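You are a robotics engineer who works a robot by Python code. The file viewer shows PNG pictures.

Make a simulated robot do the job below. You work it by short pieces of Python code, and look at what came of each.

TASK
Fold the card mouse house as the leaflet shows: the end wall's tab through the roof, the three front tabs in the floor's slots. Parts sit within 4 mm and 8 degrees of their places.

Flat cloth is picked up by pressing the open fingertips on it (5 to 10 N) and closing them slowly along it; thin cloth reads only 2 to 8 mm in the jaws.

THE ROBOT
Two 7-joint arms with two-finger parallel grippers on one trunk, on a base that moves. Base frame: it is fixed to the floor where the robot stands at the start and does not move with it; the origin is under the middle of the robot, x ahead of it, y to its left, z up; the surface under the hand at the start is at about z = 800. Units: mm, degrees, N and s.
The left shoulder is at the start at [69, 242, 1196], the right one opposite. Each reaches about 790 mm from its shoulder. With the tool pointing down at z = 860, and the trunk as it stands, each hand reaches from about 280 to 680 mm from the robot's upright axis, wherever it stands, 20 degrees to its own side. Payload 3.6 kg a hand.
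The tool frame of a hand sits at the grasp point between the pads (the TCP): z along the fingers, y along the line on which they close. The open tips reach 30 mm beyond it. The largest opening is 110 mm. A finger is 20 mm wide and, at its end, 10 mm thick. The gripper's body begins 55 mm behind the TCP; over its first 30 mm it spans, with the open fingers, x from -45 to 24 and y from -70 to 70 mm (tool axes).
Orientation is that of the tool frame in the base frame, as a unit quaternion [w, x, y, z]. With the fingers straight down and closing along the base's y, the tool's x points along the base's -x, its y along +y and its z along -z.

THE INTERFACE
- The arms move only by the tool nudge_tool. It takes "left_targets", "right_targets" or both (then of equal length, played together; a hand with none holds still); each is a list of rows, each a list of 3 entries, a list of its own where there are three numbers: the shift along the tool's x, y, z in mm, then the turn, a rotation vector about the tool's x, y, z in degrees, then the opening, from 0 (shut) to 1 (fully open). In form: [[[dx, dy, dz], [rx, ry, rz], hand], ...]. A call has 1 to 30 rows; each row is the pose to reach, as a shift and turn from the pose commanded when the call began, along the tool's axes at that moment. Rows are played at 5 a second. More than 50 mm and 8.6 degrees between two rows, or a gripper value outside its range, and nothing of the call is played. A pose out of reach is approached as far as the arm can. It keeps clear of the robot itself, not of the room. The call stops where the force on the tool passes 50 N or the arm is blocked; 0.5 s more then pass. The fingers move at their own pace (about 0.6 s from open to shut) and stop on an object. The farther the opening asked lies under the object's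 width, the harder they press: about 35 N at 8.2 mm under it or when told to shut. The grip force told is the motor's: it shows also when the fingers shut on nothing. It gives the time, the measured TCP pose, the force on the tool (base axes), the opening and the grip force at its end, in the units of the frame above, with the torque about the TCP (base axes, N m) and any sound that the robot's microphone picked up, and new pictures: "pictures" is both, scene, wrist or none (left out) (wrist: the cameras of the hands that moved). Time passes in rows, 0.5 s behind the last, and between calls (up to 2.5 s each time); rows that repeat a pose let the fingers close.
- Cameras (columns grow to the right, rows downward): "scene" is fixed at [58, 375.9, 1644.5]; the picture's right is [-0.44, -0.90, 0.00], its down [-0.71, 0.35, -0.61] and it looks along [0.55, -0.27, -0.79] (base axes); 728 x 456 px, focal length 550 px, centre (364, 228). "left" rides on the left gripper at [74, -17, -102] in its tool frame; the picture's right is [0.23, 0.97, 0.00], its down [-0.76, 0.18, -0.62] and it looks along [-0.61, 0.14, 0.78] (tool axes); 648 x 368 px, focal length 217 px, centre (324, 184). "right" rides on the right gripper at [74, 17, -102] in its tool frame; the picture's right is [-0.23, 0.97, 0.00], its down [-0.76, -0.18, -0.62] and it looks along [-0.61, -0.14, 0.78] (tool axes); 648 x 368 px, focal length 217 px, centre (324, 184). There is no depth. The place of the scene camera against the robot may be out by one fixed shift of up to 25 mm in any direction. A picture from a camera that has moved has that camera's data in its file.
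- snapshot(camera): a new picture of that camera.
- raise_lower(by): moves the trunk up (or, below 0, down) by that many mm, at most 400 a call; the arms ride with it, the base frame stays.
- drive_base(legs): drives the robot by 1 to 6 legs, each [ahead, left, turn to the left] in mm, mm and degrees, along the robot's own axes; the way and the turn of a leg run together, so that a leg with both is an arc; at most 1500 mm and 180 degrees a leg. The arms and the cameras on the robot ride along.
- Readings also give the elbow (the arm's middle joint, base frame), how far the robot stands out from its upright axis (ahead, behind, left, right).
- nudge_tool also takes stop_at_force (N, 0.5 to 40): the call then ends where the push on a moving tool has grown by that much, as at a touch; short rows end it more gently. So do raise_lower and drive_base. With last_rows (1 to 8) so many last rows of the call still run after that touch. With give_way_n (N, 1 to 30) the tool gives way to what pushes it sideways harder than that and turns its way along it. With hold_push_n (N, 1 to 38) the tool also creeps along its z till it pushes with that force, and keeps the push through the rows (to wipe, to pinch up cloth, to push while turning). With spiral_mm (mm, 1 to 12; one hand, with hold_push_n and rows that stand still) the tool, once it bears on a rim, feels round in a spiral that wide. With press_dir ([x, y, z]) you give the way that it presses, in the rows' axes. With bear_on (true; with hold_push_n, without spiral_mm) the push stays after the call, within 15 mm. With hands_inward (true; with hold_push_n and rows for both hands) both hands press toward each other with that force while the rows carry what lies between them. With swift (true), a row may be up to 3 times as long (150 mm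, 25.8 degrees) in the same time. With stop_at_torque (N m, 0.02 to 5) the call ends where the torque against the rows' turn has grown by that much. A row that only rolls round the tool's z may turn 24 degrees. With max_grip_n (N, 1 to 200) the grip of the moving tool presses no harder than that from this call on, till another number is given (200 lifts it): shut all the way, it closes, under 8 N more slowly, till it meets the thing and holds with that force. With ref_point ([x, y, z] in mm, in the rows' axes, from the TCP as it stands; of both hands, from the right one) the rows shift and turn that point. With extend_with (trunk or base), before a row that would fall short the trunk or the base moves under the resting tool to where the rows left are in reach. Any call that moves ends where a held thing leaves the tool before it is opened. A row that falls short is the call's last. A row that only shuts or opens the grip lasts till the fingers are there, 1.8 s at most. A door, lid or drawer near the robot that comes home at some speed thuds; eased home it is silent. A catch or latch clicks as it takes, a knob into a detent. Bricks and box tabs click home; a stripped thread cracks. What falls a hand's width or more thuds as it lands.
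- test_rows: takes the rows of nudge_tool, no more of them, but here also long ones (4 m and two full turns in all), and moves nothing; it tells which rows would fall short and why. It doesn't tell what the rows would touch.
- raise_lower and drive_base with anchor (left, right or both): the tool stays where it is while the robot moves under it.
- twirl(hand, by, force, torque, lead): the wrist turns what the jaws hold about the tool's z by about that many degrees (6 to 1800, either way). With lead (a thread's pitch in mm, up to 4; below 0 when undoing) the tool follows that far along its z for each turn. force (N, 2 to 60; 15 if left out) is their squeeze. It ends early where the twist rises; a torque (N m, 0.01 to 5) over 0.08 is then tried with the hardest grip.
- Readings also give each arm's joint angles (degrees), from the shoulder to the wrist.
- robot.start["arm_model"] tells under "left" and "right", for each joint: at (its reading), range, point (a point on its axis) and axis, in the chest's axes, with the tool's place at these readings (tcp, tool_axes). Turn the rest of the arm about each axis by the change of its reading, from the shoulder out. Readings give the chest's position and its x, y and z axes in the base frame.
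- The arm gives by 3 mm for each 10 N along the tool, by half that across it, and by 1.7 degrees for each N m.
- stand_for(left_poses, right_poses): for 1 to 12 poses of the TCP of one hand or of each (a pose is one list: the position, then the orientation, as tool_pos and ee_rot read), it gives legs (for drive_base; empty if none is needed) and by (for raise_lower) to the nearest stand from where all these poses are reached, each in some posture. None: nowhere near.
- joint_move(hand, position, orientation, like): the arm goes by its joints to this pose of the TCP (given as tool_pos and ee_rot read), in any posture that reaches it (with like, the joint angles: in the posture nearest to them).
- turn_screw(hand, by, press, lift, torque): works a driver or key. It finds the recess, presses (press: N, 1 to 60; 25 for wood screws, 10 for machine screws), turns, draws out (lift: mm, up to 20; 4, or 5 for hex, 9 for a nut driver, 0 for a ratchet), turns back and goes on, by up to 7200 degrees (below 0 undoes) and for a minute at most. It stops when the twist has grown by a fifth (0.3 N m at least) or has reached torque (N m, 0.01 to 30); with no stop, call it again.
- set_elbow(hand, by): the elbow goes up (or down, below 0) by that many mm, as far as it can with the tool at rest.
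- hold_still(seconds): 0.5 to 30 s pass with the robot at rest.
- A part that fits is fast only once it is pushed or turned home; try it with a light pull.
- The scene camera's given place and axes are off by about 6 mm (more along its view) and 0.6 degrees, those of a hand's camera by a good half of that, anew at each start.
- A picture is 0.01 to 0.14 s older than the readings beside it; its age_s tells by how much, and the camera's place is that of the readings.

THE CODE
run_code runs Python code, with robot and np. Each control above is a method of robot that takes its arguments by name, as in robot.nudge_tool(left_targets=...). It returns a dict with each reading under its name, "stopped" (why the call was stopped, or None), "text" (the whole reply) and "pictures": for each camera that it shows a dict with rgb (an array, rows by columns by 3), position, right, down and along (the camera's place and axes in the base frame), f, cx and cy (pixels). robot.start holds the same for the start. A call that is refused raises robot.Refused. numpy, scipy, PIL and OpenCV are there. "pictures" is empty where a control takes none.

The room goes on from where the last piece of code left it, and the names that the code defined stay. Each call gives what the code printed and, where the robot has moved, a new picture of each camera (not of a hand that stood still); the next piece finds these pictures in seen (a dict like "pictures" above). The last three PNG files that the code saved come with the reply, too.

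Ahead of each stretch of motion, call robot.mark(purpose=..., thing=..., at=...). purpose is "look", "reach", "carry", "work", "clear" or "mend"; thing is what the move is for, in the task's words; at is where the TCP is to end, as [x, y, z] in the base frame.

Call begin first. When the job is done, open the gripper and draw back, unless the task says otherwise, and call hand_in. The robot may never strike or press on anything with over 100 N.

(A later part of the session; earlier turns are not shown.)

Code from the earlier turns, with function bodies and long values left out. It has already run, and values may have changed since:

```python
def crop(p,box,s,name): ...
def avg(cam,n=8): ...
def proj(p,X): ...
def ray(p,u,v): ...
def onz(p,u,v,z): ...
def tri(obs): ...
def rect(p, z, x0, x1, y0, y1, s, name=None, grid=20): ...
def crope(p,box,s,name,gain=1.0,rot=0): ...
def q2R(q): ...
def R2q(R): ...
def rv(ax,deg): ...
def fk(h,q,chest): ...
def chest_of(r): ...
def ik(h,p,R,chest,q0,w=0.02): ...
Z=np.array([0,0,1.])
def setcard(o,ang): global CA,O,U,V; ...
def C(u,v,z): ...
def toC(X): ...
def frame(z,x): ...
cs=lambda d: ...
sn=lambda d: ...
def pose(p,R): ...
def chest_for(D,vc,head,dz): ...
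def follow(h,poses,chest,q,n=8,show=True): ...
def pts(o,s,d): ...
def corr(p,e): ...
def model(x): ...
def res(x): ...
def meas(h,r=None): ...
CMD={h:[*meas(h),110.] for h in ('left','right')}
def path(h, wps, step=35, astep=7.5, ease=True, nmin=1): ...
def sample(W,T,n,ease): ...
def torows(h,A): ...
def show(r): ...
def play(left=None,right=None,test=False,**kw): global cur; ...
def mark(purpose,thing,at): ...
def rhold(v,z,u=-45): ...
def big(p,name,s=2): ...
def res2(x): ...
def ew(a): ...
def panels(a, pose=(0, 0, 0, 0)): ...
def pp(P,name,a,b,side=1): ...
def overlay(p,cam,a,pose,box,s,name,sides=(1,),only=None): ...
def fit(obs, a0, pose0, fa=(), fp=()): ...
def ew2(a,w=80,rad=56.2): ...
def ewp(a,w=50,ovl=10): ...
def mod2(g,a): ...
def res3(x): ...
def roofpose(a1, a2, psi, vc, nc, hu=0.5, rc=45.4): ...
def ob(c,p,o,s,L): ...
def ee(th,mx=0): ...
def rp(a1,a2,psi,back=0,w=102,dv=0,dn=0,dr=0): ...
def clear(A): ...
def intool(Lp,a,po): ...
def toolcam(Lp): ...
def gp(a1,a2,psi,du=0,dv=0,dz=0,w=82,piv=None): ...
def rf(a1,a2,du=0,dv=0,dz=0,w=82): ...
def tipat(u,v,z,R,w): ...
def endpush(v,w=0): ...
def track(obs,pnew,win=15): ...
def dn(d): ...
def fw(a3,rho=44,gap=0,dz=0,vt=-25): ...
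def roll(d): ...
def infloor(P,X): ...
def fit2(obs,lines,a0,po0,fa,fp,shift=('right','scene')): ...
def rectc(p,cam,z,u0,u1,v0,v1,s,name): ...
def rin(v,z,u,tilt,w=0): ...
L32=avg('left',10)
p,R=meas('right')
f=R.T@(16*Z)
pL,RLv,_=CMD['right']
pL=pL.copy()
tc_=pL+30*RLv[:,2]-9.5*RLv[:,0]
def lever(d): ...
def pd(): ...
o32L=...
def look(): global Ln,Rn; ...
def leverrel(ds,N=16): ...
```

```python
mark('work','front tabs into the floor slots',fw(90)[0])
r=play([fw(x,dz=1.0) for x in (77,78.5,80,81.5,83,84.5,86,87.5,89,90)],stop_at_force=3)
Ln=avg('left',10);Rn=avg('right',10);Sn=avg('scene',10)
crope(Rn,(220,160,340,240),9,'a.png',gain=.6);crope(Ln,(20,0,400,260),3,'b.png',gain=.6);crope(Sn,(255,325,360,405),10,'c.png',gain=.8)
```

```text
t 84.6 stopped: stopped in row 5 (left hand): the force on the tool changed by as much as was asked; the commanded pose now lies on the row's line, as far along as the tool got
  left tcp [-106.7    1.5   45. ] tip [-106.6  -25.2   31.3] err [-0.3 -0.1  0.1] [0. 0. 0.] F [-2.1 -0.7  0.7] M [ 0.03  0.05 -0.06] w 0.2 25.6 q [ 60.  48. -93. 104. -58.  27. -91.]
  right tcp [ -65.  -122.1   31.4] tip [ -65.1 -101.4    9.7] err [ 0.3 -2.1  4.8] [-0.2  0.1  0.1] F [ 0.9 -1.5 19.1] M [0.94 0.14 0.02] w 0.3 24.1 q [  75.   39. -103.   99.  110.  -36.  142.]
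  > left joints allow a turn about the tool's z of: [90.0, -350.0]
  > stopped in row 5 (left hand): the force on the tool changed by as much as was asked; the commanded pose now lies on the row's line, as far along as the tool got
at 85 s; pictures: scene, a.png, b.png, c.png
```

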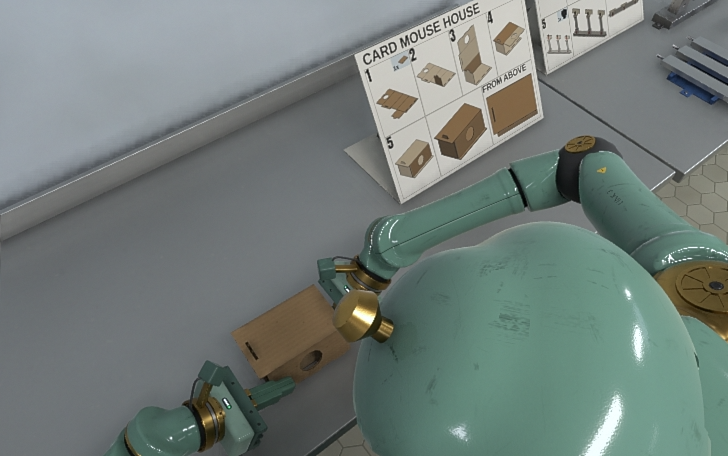

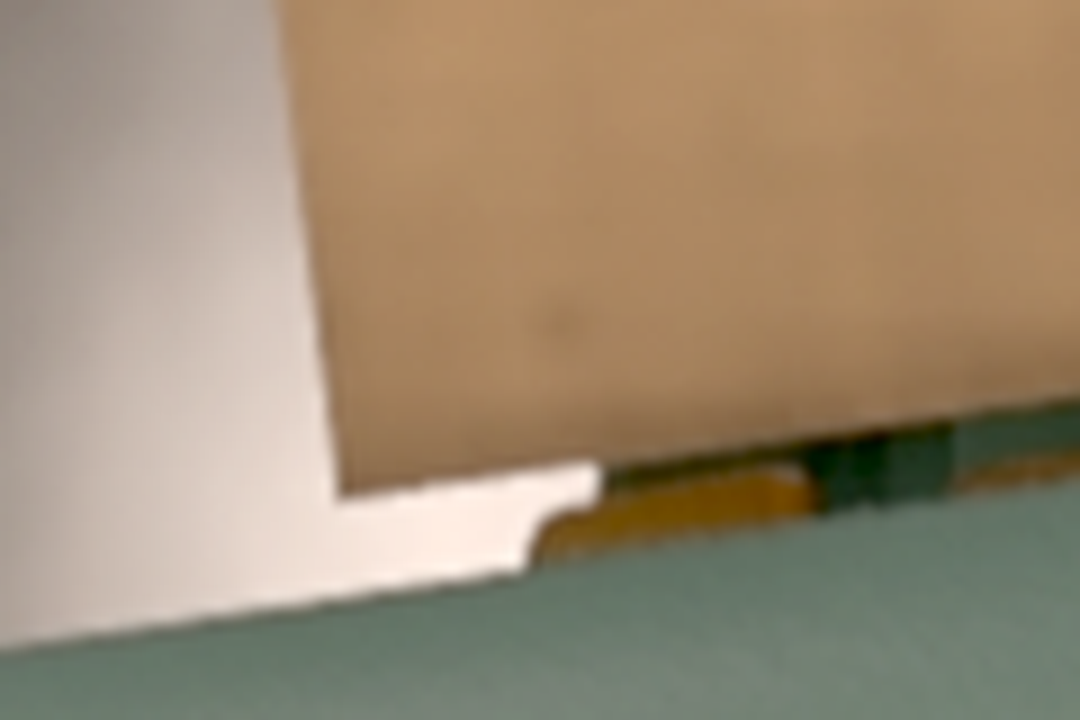

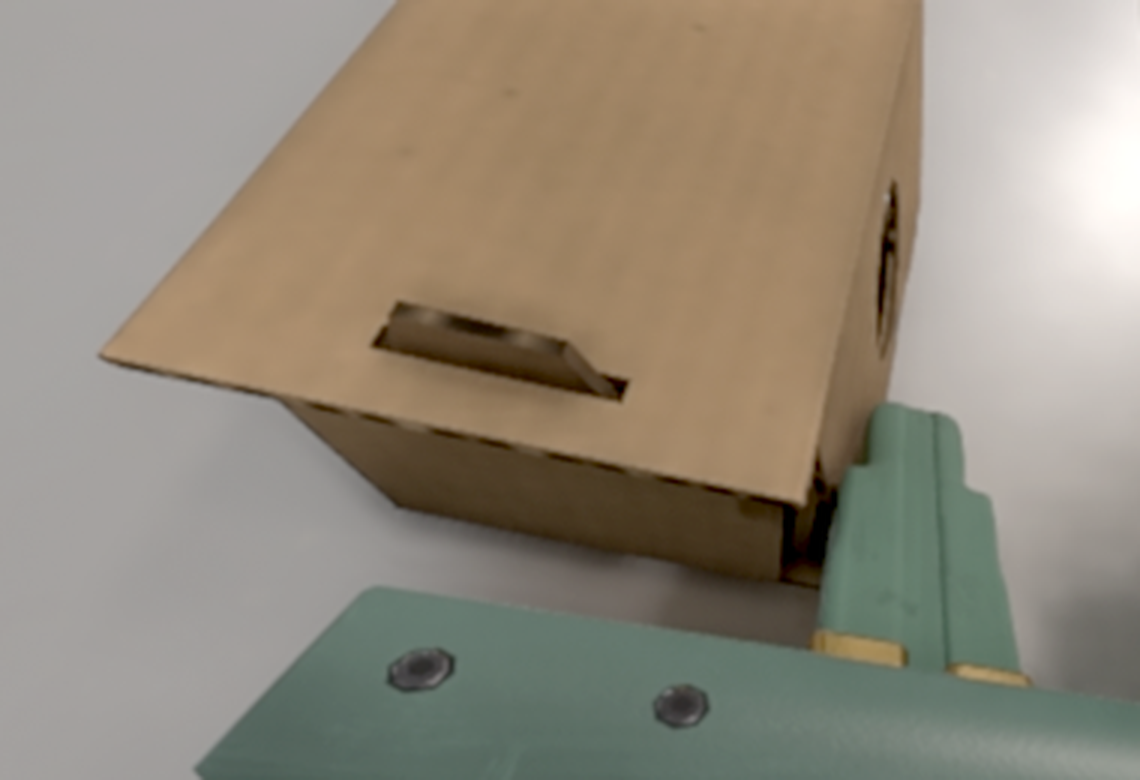

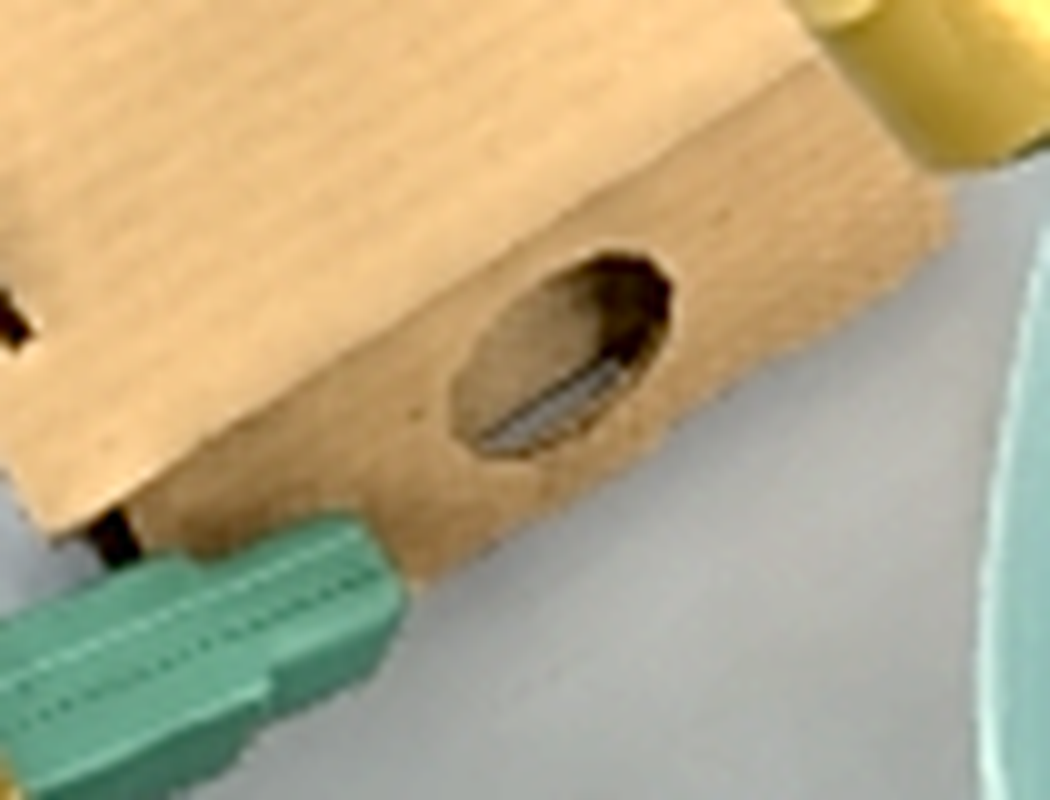

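```python
o33=track(o32L,Ln,win=20);fit(o33,[90,90.5,89.7,76],[3,-1,-1.2,1,0,0],fa=(1,2),fp=(0,1,2,3))
o32L=o33
mark('work','prop the roof from inside',lever(11.5)[0])
r=leverrel((.4,.8,1.2),N=20)
look()
```

```text
[[5.199999809265137, 1.100000023841858], [4.5, 0.6000000238418579], [7.300000190734863, 1.899999976158142], [7.199999809265137, 2.4000000953674316], [6.800000190734863, 2.4000000953674316], [4.099999904632568, 0.800000011920929], [4.099999904632568, 0.4000000059604645], [3.4000000953674316, 0.8999999761581421]]
angles [90.  90.1 88.9 76. ] pose [ 3.7 -1.5 -1.5  3.5  0.   0. ] res [ 1.   0.7 -0.3 -0.  -0.  -0.2 -1.4 -0.3  0.9  0.1  0.3  0.  -0.7 -0.7
  0.9  0.6]
t 85.5 stopped: None
  left tcp [-106.9    1.2   46.9] tip [-106.8  -25.4   33.2] err [-0.5 -0.4  2. ] [ 0.1 -0.1 -0. ] F [-1.8  0.5  1.2] M [ 0.01  0.01 -0.07] w 0.2 25.3 q [ 60.  49. -93. 105. -58.  27. -91.]
  right tcp [ -65.  -122.1   31.6] tip [ -65.  -101.6    9.6] err [ 0.  -2.1  4.7] [0. 0. 0.] F [ 0.  -2.8 19.7] M [ 1.14  0.14 -0.01] w 0.3 24.0 q [  76.   39. -104.   99.  109.  -36.  143.]
  > right joints allow a turn about the tool's z of: [70.0, -320.0]
[[1.5, 0.800000011920929], [0.5, 0.30000001192092896], [3.0999999046325684, 1.399999976158142], [1.899999976158142, 1.5], [0.8999999761581421, 1.100000023841858], [1.7000000476837158, 0.699999988079071], [0.6000000238418579, -0.20000000298023224], [0.4000000059604645, 0.20000000298023224]]
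angles [90.  90.1 88.9 76. ] pose [ 3.7 -1.5 -1.5  3.5  0.   0. ] res [ 1.   0.7 -0.3 -0.  -0.  -0.2 -1.4 -0.3  0.9  0.1  0.3  0.  -0.7 -0.7
  0.9  0.6]
angles [90.  90.1 88.5 76. ] pose [ 3.5 -1.6 -1.4  2.1  0.   0. ] res [ 1.   0.8 -0.2 -0.1  0.  -0.3 -1.4 -0.4  1.1  0.1 -0.1  0.1 -0.9 -0.7
  1.   0.8]
at 85 s; pictures: scene, a.png, b.png
```

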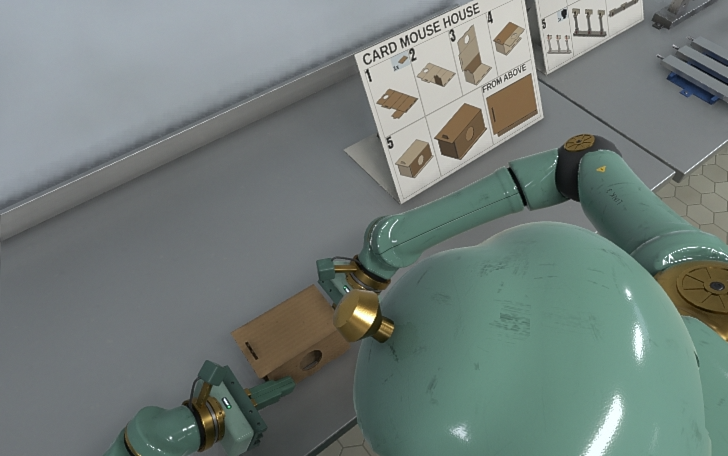

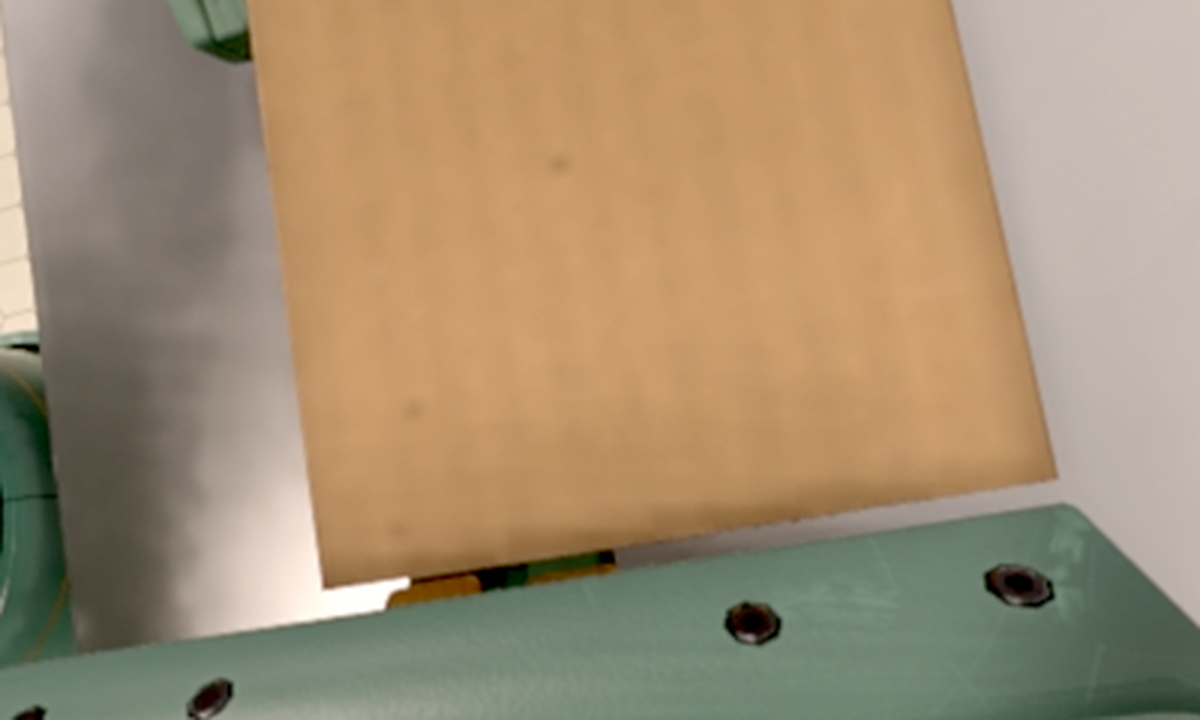

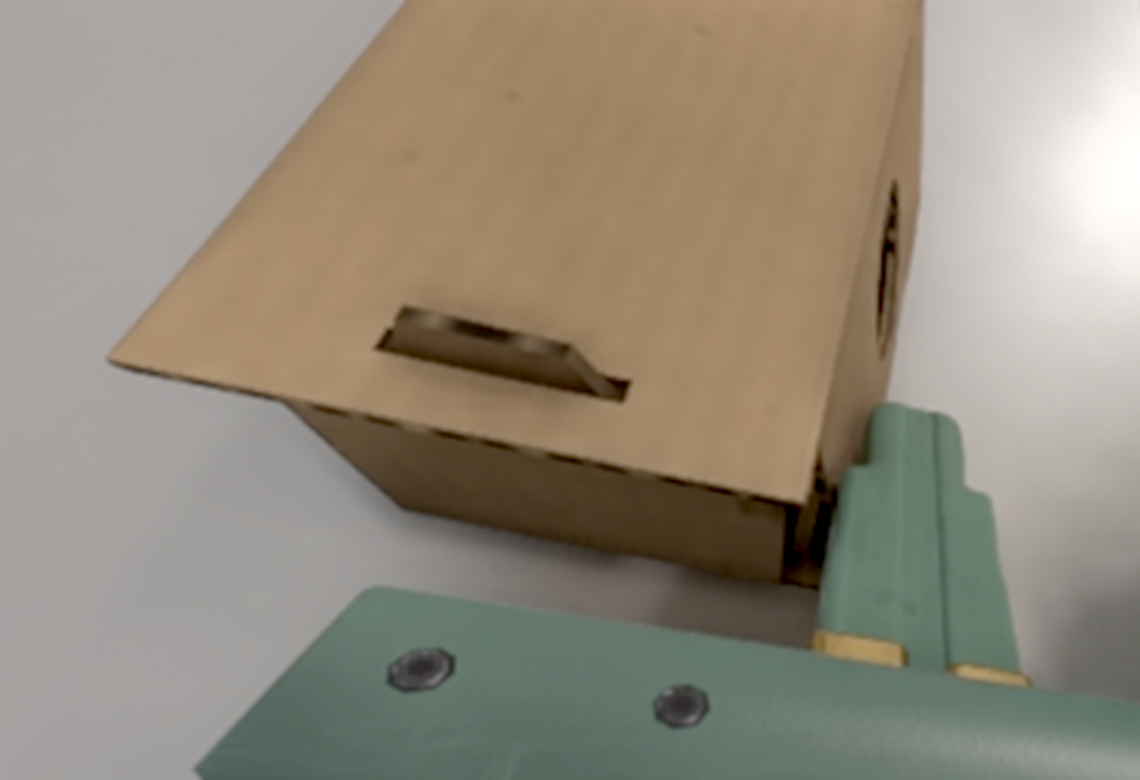

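```python
p0,Rl,_=CMD['left'];p0=p0.copy()
mark('work','front tabs into the floor slots',p0+9*U)
r=play([(p0+d*U+min(d,1.5)*Z,Rl,0) for d in (1,2,3.2,4.4,5.6,6.6,7.6,8.4,9.2,10)],stop_at_force=4)
Ln=avg('left',10);Rn=avg('right',10);Sn=avg('scene',10)
crope(Ln,(20,0,400,260),3,'b.png',gain=.6);crope(Sn,(255,325,360,405),10,'c.png',gain=.8)
```

```text
t 87.8 stopped: stopped in row 9 (left hand): the force on the tool changed by as much as was asked; the commanded pose now lies on the row's line, as far along as the tool got
  left tcp [-100.3    0.4   47.6] tip [-100.2  -26.3   33.9] err [-0.4  0.1  0.3] [0. 0. 0.] F [-2.9 -0.   1.9] M [ 0.01 -0.02  0.03] w 0.2 25.3 q [ 60.  48. -92. 104. -58.  28. -91.]
  right tcp [ -66.  -121.    31.2] tip [ -66.1 -100.9    9. ] err [-1.  -1.   4.3] [-0.8 -0.1  0.2] F [-0.1 -4.1 20.5] M [0.81 0.12 0.  ] w 0.3 24.5 q [  76.   38. -104.   99.  109.  -36.  144.]
  > left joints allow a turn about the tool's z of: [90.0, -350.0]
  > stopped in row 9 (left hand): the force on the tool changed by as much as was asked; the commanded pose now lies on the row's line, as far along as the tool got
at 88 s; pictures: scene, left, b.png, c.png
```

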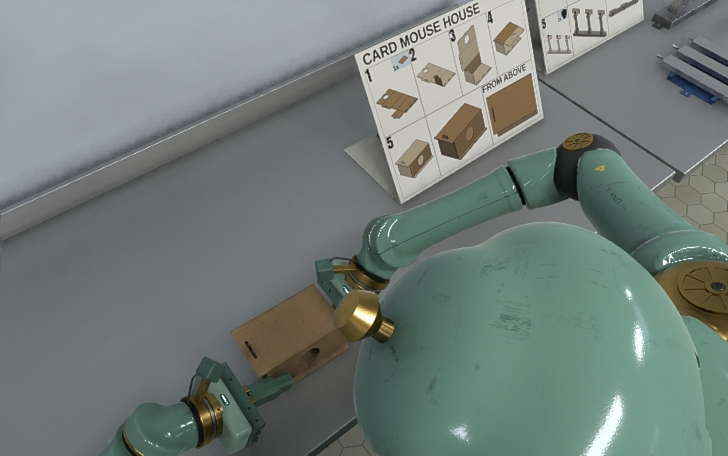

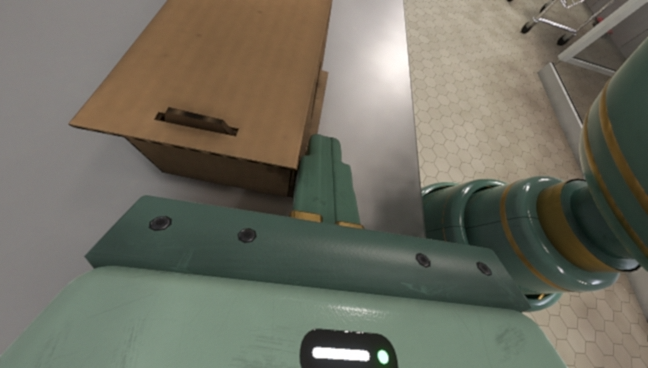

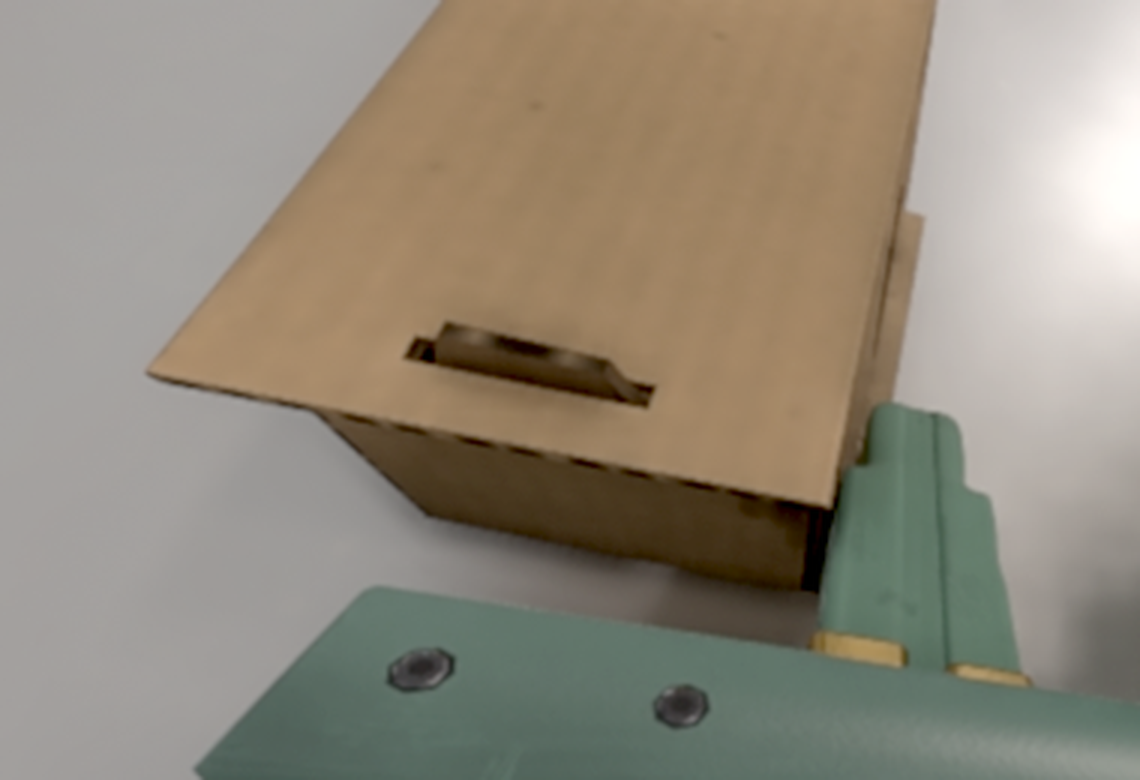

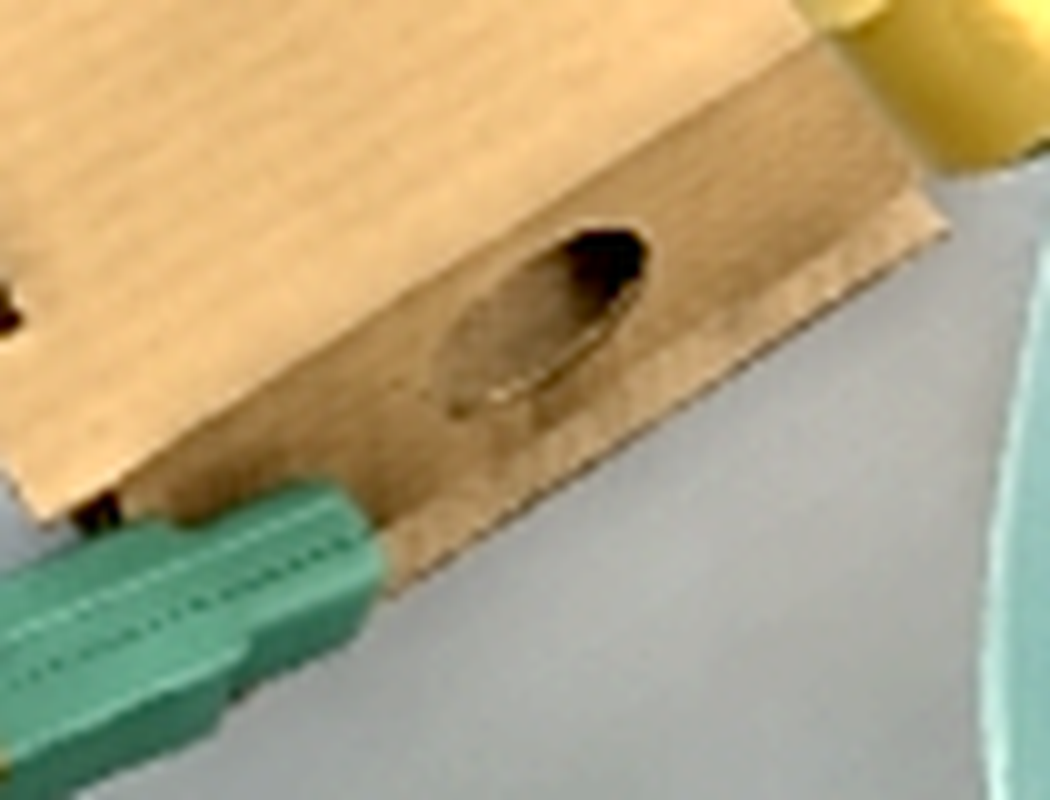

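```python
crope(Ln,(60,90,260,210),6,'a.png',gain=.6);crope(Ln,(265,120,345,210),12,'b.png',gain=.4);crope(Ln,(285,0,365,140),8,'c.png',gain=.7)
L34,S34,R34=Ln,Sn,Rn
```

```text
at 88 s; pictures: a.png, b.png, c.png
```

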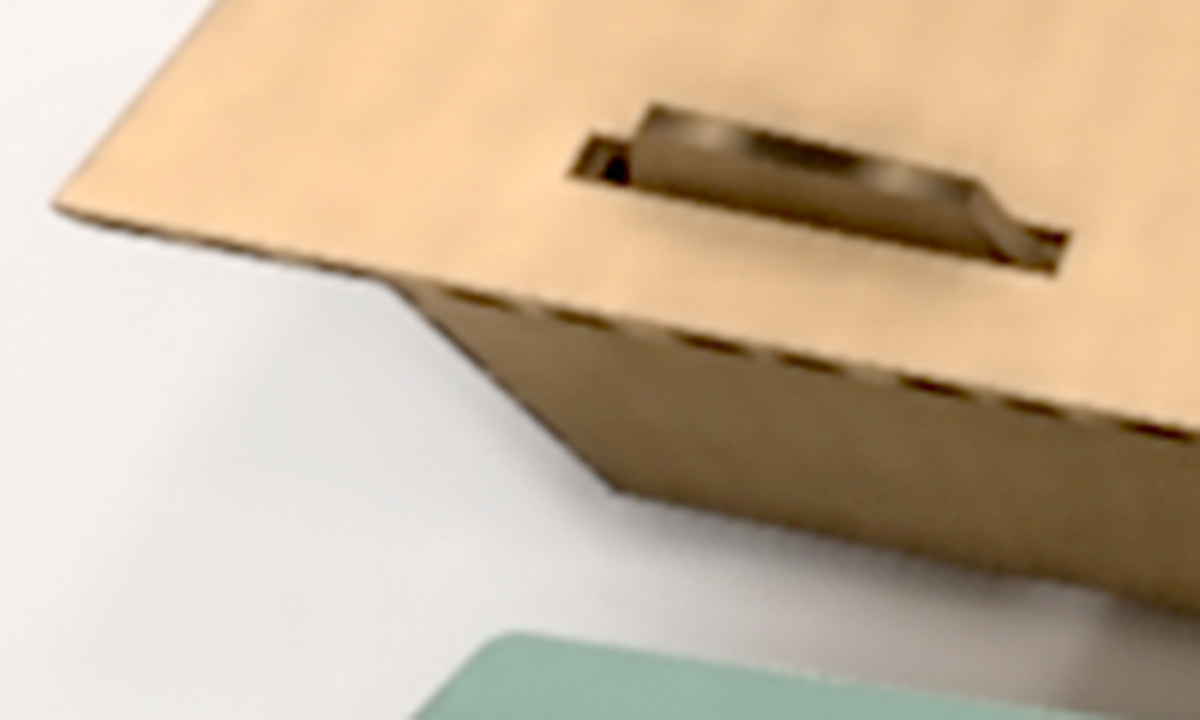

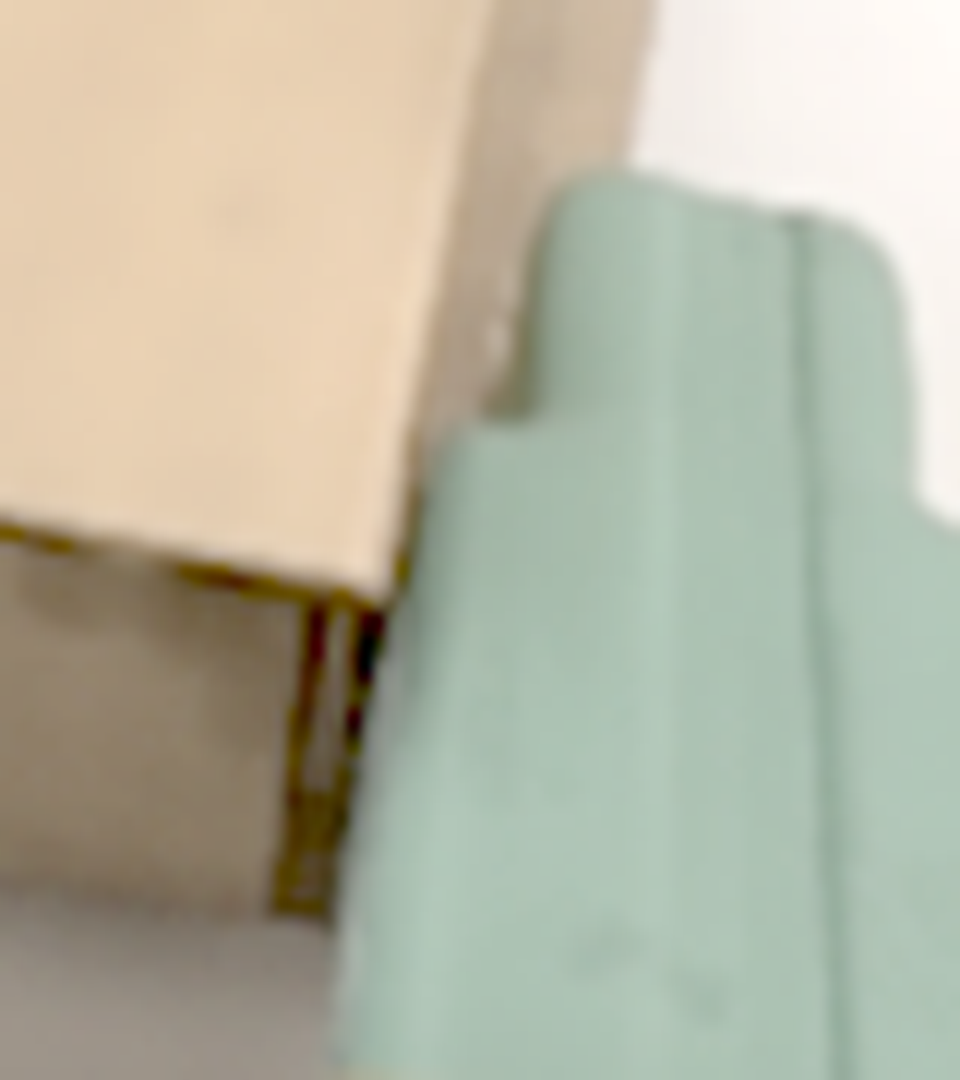

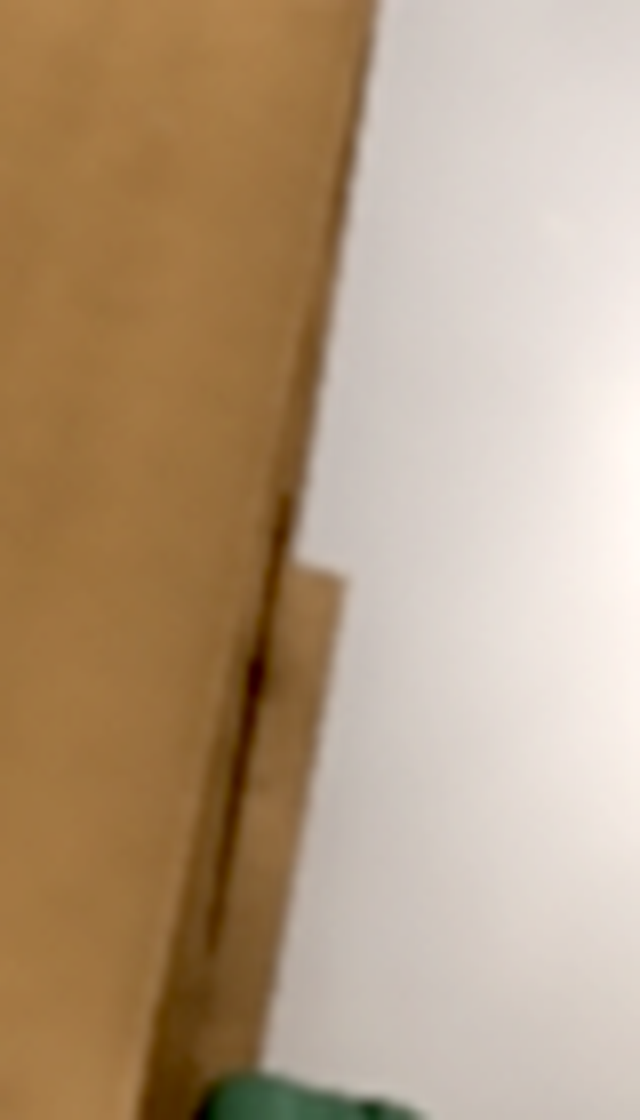

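```python
o34=ob('left',L34,(60,90),6,[('roof',28.6,1.8,-1,565,180),('roof',28.6,-2.2,-1,594,131),('roof',62.4,-2.2,-1,1075,230),('roof',62.4,1.8,-1,1056,278),('roof',0,11.3,-1,47,204),('end',73.5,-34.35,1,653,101),('end',73.5,-56.35,1,978,178),('floor',0,0,-1,614,493)])+ob('left',L34,(265,120),12,[('roof',90.7,11.3,-1,388,597),('floor',-87.8,0,-1,268,918)])+ob('left',L34,(285,0),8,[('floor',-101.9,-140,1,349,575)])+ob('scene',S34,(255,325),10,[('floor',-101.9,-140,1,948,226),('roof',90.7,11.3,-1,42,521),('front',31.7,-70,-1,541,319)])
ln=[('left',L34,'front',(0,-140),(61.7,-140),-1,285+381/8,0),('left',L34,'front',(0,-140),(61.7,-140),-1,285+296/8,560/8),('left',L34,'floor',(-101.9,0),(-101.9,-140),1,285+263/8,1060/8),('left',L34,'roof',(0,0),(0,-140),-1,60+215/6,90),('scene',S34,'floor',(-101.9,0),(-101.9,-140),1,255+41,325+58.3)]
a,po=fit2(o34,ln,[90,90,88,88],[3.5,-1.5,-1.5,2,0,0],(0,1,2,3),(0,1,2,3,4,5),shift=('scene',))
P=panels(a,po);print('tab tip mid',infloor(P,pp(P,'front',64.4,-70,0)),'crease3',infloor(P,pp(P,'front',0,-70,0)));A34,PO34=a,po
overlay(S34,'scene',a,po,(255,325,360,405),10,'c.png',sides=(-1,),only=['front'])
overlay(L34,'left',a,po,(265,0,345,210),6,'a.png',sides=(1,-1),only=['front','floor'])
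tp,tR=meas('left');tp2=L34['position']-tR@np.array([74,-17,-102.]);print(infloor(P,tp2+30*tR[:,2]))
```

```text
angles [90.1 89.  88.  89.7] pose [ 3.5 -2.6 -1.3  3.   0.1 -0.5] res [ 1.   0.4  0.4  1.3 -0.4  0.9  0.1  0.1  0.2 -0.1 -0.9 -0.2  1.2  0.2
 -1.4  0.1 -1.2 -2.3  0.4  0.6  0.4 -0.5  0.3 -0.3 -0.1  0.   0.1  0.4
  0.7 -0.2 -0.6  0.7  0.3  0.2 -0.2  0. ]
tab tip mid [-93.2 -70.    4.9] crease3 [-89.5 -70.   69.2]
[-104.1  -27.4   31.1]
at 88 s; pictures: c.png, a.png
```

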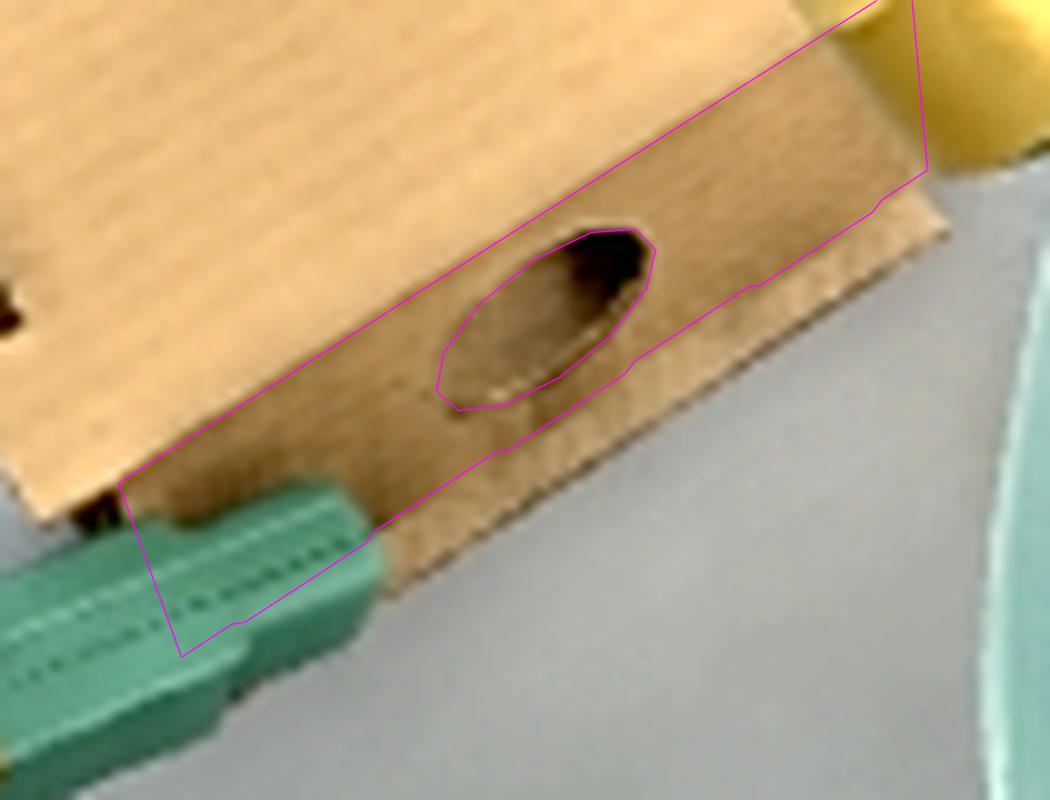

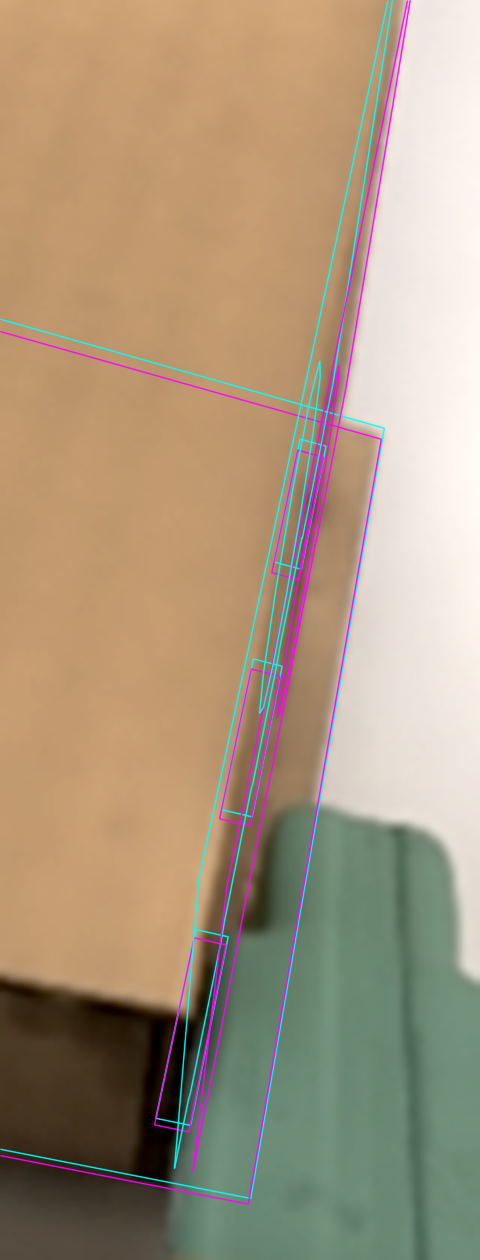

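```python
p0,Rl,_=CMD['left'];p0=p0.copy();ct=np.array([-9.5,-8,30.]);c0=p0+Rl@ct
def lp(k,du,dz):
    R=rv(-V,4*k)@rv(Rl[:,0],14*k)@Rl
    return c0+du*U+dz*Z-R@ct,R,0
p,R,_=lp(1,0,0);print(toC(p+R@ct),toC(p+R@[9.5,-8,30]),toC(p+R@[0,-15,-10]));clear([lp(1,1.6,-6)])
assert toC(p+R@[9.5,-8,30])[0]<toC(p+R@ct)[0] and toC(p+R@[0,-15,-10])[0]<toC(p+R@ct)[0]
mark('work','front tabs into the floor slots',lp(1,1.6,-6)[0])
r=play([lp(.35,0,-2),lp(.7,.3,-4),lp(1,1.0,-6),lp(1,1.7,-6)])
def look2():
    global Ln,Sn
    Ln=avg('left',12);Sn=avg('scene',12)
    crope(Ln,(40,0,380,240),4,'b.png',gain=.6);crope(Sn,(255,325,360,405),10,'c.png',gain=.8)
look2()
```

```text
[-91.80363557 -22.0997128   25.13251612] [-93.01304899 -30.76964657  41.995777  ] [-96.66620919   9.60396961  51.78738245]
tip [-98. -28.  26.] tipminz 15.4 body minz 10 minv 19 cam [-124.   60.  160.] wrist [-159.  162.  119.]
t 88.7 stopped: None
  left tcp [-108.1   -0.8   38.7] tip [-99.9 -26.8  26.1] err [-1.5  1.4 -0.1] [-0.3  0.1  0.1] F [-1.2 -0.6  1.2] M [-0.02 -0.01 -0.04] w 0.2 25.1 q [  62.   50. -103.  112.  -60.   -4.  -78.]
  right tcp [ -66.1 -120.9   31.2] tip [ -66.1 -100.8    9. ] err [-1.1 -0.9  4.3] [-0.8 -0.1  0.2] F [-0.1 -3.4 22.1] M [ 0.73  0.1  -0.03] w 0.3 24.6 q [  77.   38. -104.   99.  108.  -36.  145.]
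  > left joints allow a turn about the tool's z of: [130.0, -360.0]
at 89 s; pictures: scene, left, b.png, c.png
```

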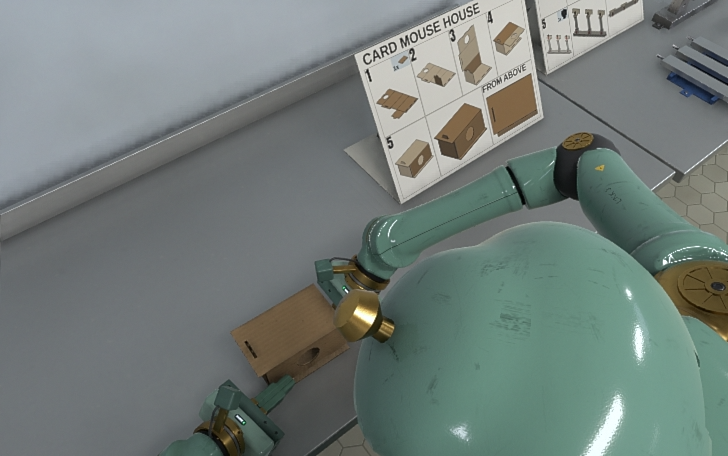

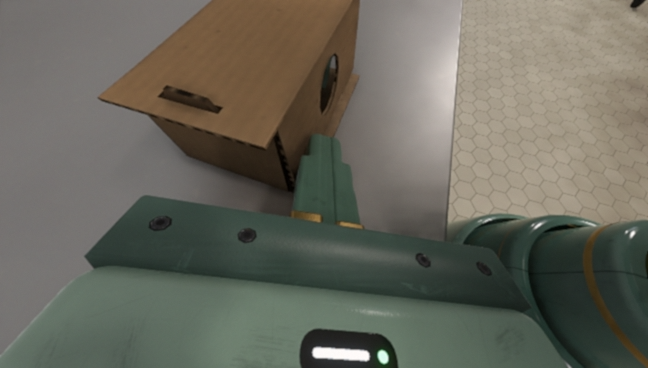

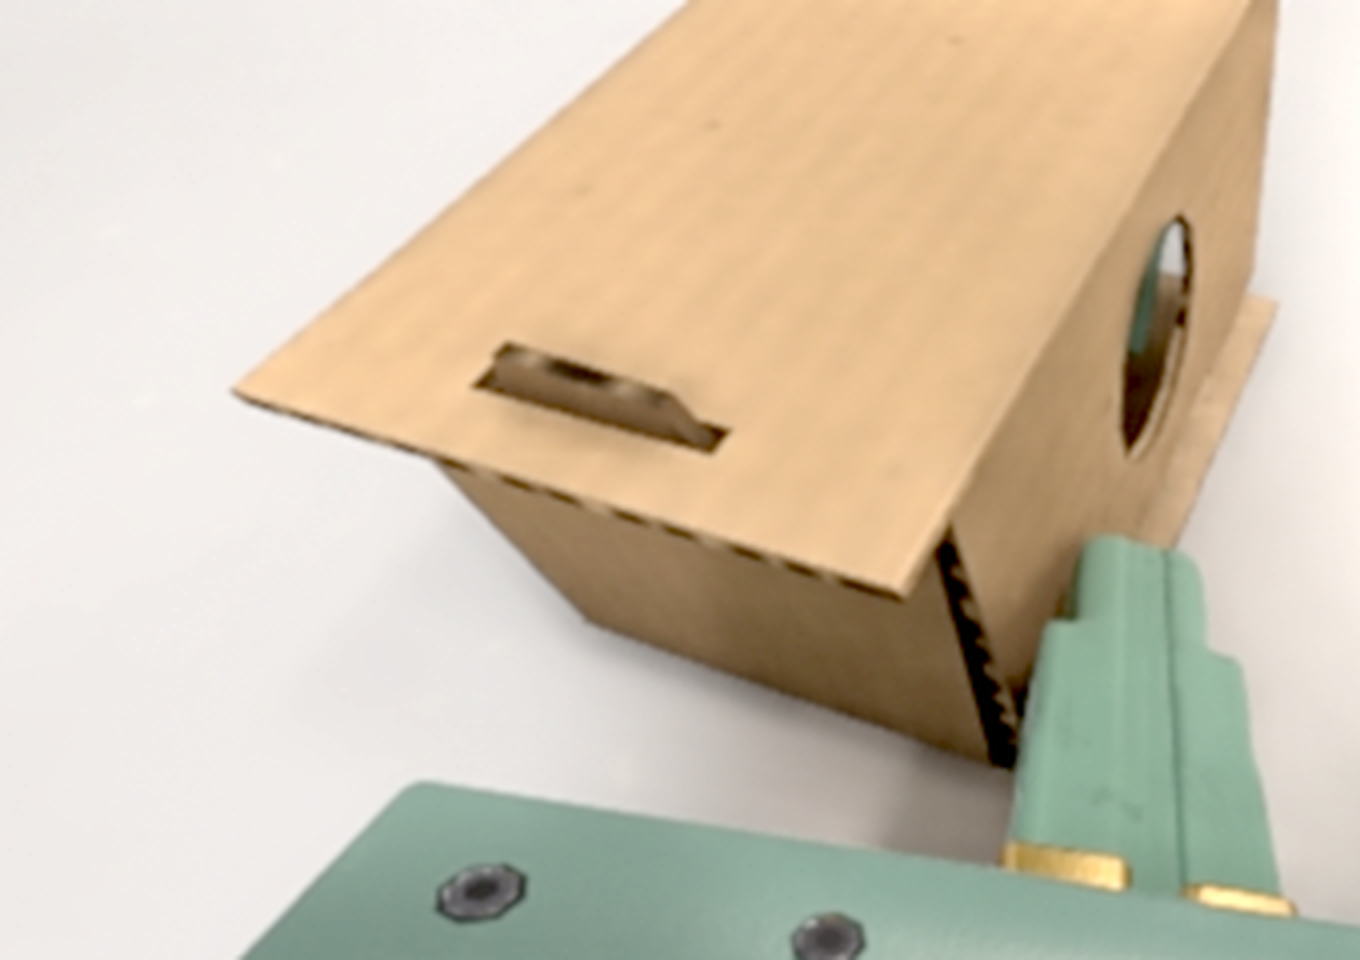

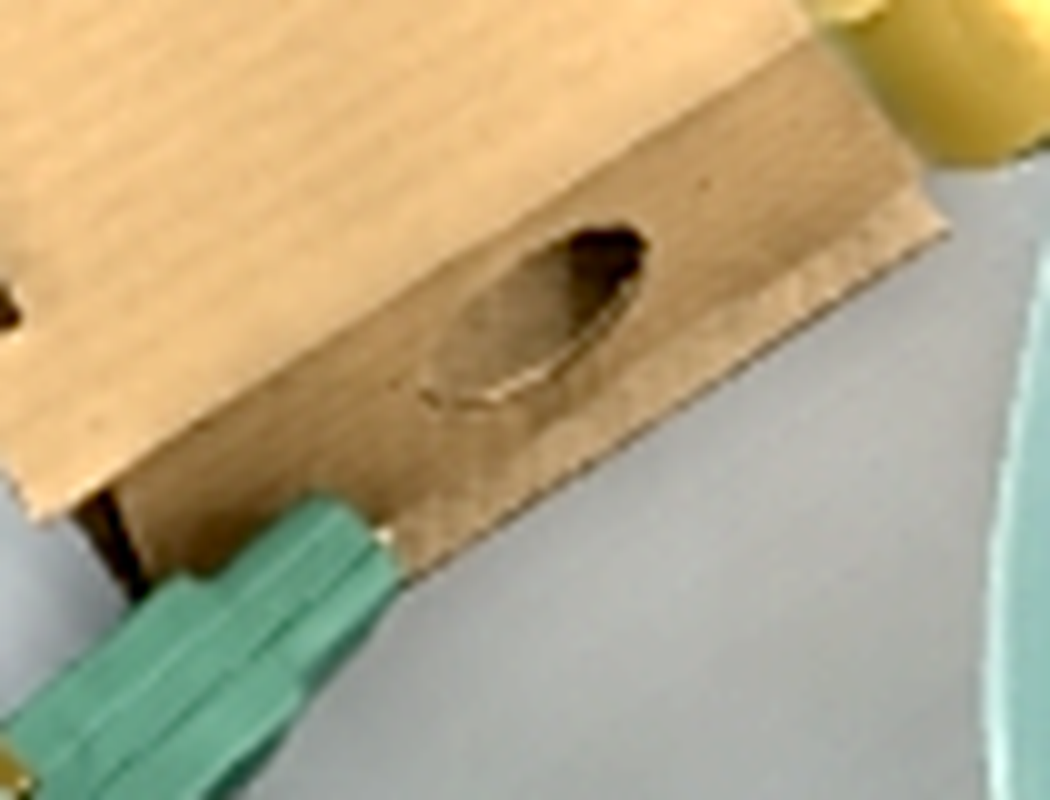

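```python
L35,S35=Ln,Sn
o35=ob('left',L35,(40,0),4,[('roof',28.6,1.8,-1,469,387),('roof',62.4,-2.2,-1,734,431),('roof',62.4,1.8,-1,712,455),('roof',0,11.3,-1,229,389),('end',73.5,-34.35,1,507,341),('end',73.5,-56.35,1,673,388),('floor',0,0,-1,588,621),('roof',90.7,11.3,-1,905,593),('floor',-87.8,0,-1,989,765),('floor',-101.9,-140,1,1281,301)])
o35s=ob('scene',S35,(255,325),10,[('floor',-101.9,-140,1,948,225),('roof',90.7,11.3,-1,40,519),('front',31.7,-70,-1,537,318)])
ln=[('left',L35,'front',(0,-140),(61.7,-140),-1,40+1279/4,0),('left',L35,'front',(0,-140),(61.7,-140),-1,40+1254/4,270/4),('left',L35,'front',(0,0),(61.7,0),-1,40+953/4,530/4),('left',L35,'front',(0,0),(61.7,0),-1,40+1006/4,685/4),('left',L35,'roof',(0,0),(0,-140),-1,40+689/4,0),('left',L35,'floor',(-101.9,0),(-101.9,-140),1,40+1176/4,545/4)]
a,po=fit2(o35+o35s,ln,A34,PO34,(0,1,2,3),(0,1,2,3,4,5),shift=('scene',))
P=panels(a,po);print('tab tip mid',infloor(P,pp(P,'front',64.4,-70,0)),'crease3',infloor(P,pp(P,'front',0,-70,0)));A35,PO35=a,po
crope(L35,(260,120,330,205),12,'b.png',gain=.35)
overlay(L35,'left',a,po,(255,0,375,210),5,'a.png',sides=(-1,),only=['front','floor'])
```

```text
angles [90.1 88.5 88.6 88.8] pose [ 4.2 -2.1 -1.4  2.4  0.1 -0.7] res [ 1.1  0.7 -0.3  0.9  0.5  0.9  0.1 -0.6 -0.6 -0.9  0.3  0.6 -1.3 -0.1
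 -2.1 -1.2  2.3  0.5 -0.5  0.   0.1 -0.2 -0.3 -0.2  0.3  0.4  0.5 -0.1
  1.  -0.2  0.4  0.5  0.1 -0.  -0. ]
tab tip mid [-93.5 -70.    4.8] crease3 [-88.9 -70.   69.1]
at 89 s; pictures: b.png, a.png
```

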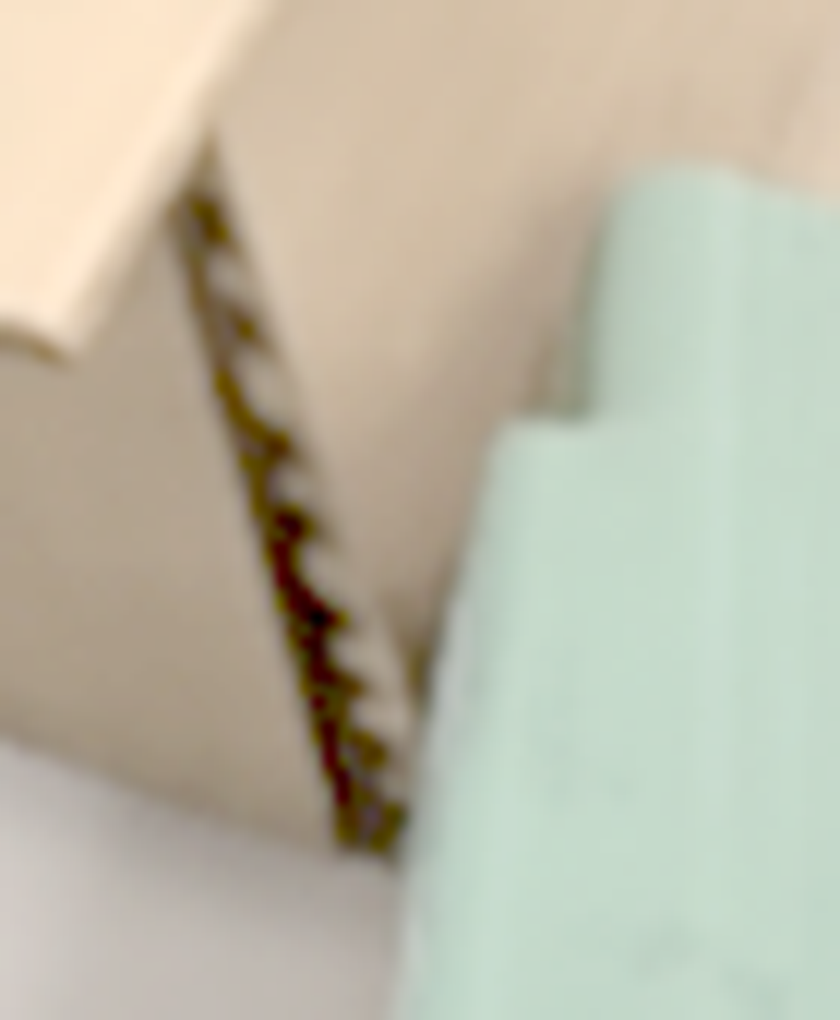

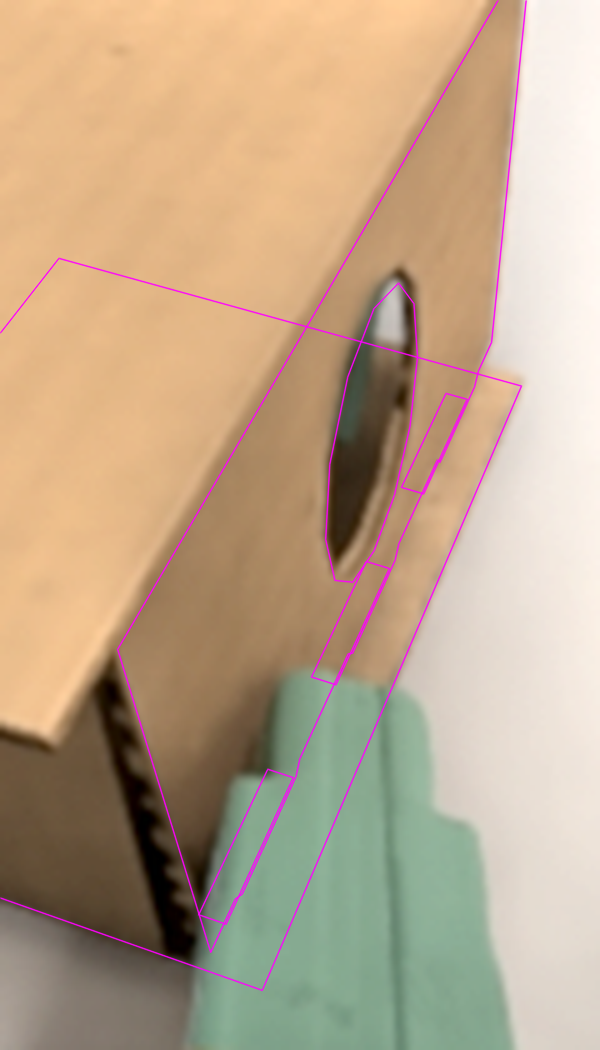

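```python
mark('work','front tabs into the floor slots',lp(1,3.7,-6)[0])
r=play([lp(1,2.8,-6),lp(1,3.7,-6)])
Ln=avg('left',12);Sn=avg('scene',12);L36,S36=Ln,Sn
crope(Ln,(260,120,330,205),12,'a.png',gain=.35);crope(Ln,(300,0,380,145),8,'b.png',gain=.7);crope(Sn,(255,325,360,405),10,'c.png',gain=.8)
```

```text
t 89.3 stopped: None
  left tcp [-105.6   -0.6   38.5] tip [-97.4 -26.6  25.9] err [-1.   1.6 -0.3] [-0.3  0.1  0.1] F [-1.7  2.   0.8] M [-0.01  0.03 -0.01] w 0.2 25.1 q [  62.   50. -103.  111.  -61.   -3.  -78.]
  right tcp [ -66.1 -120.9   31.2] tip [ -66.2 -100.8    8.9] err [-1.1 -0.9  4.3] [-1.  -0.1  0.3] F [-0.2 -4.3 22.3] M [ 0.7   0.14 -0.03] w 0.3 24.5 q [  77.   38. -104.   99.  108.  -36.  145.]
  > left joints allow a turn about the tool's z of: [130.0, -360.0]
at 89 s; pictures: scene, a.png, b.png, c.png
```

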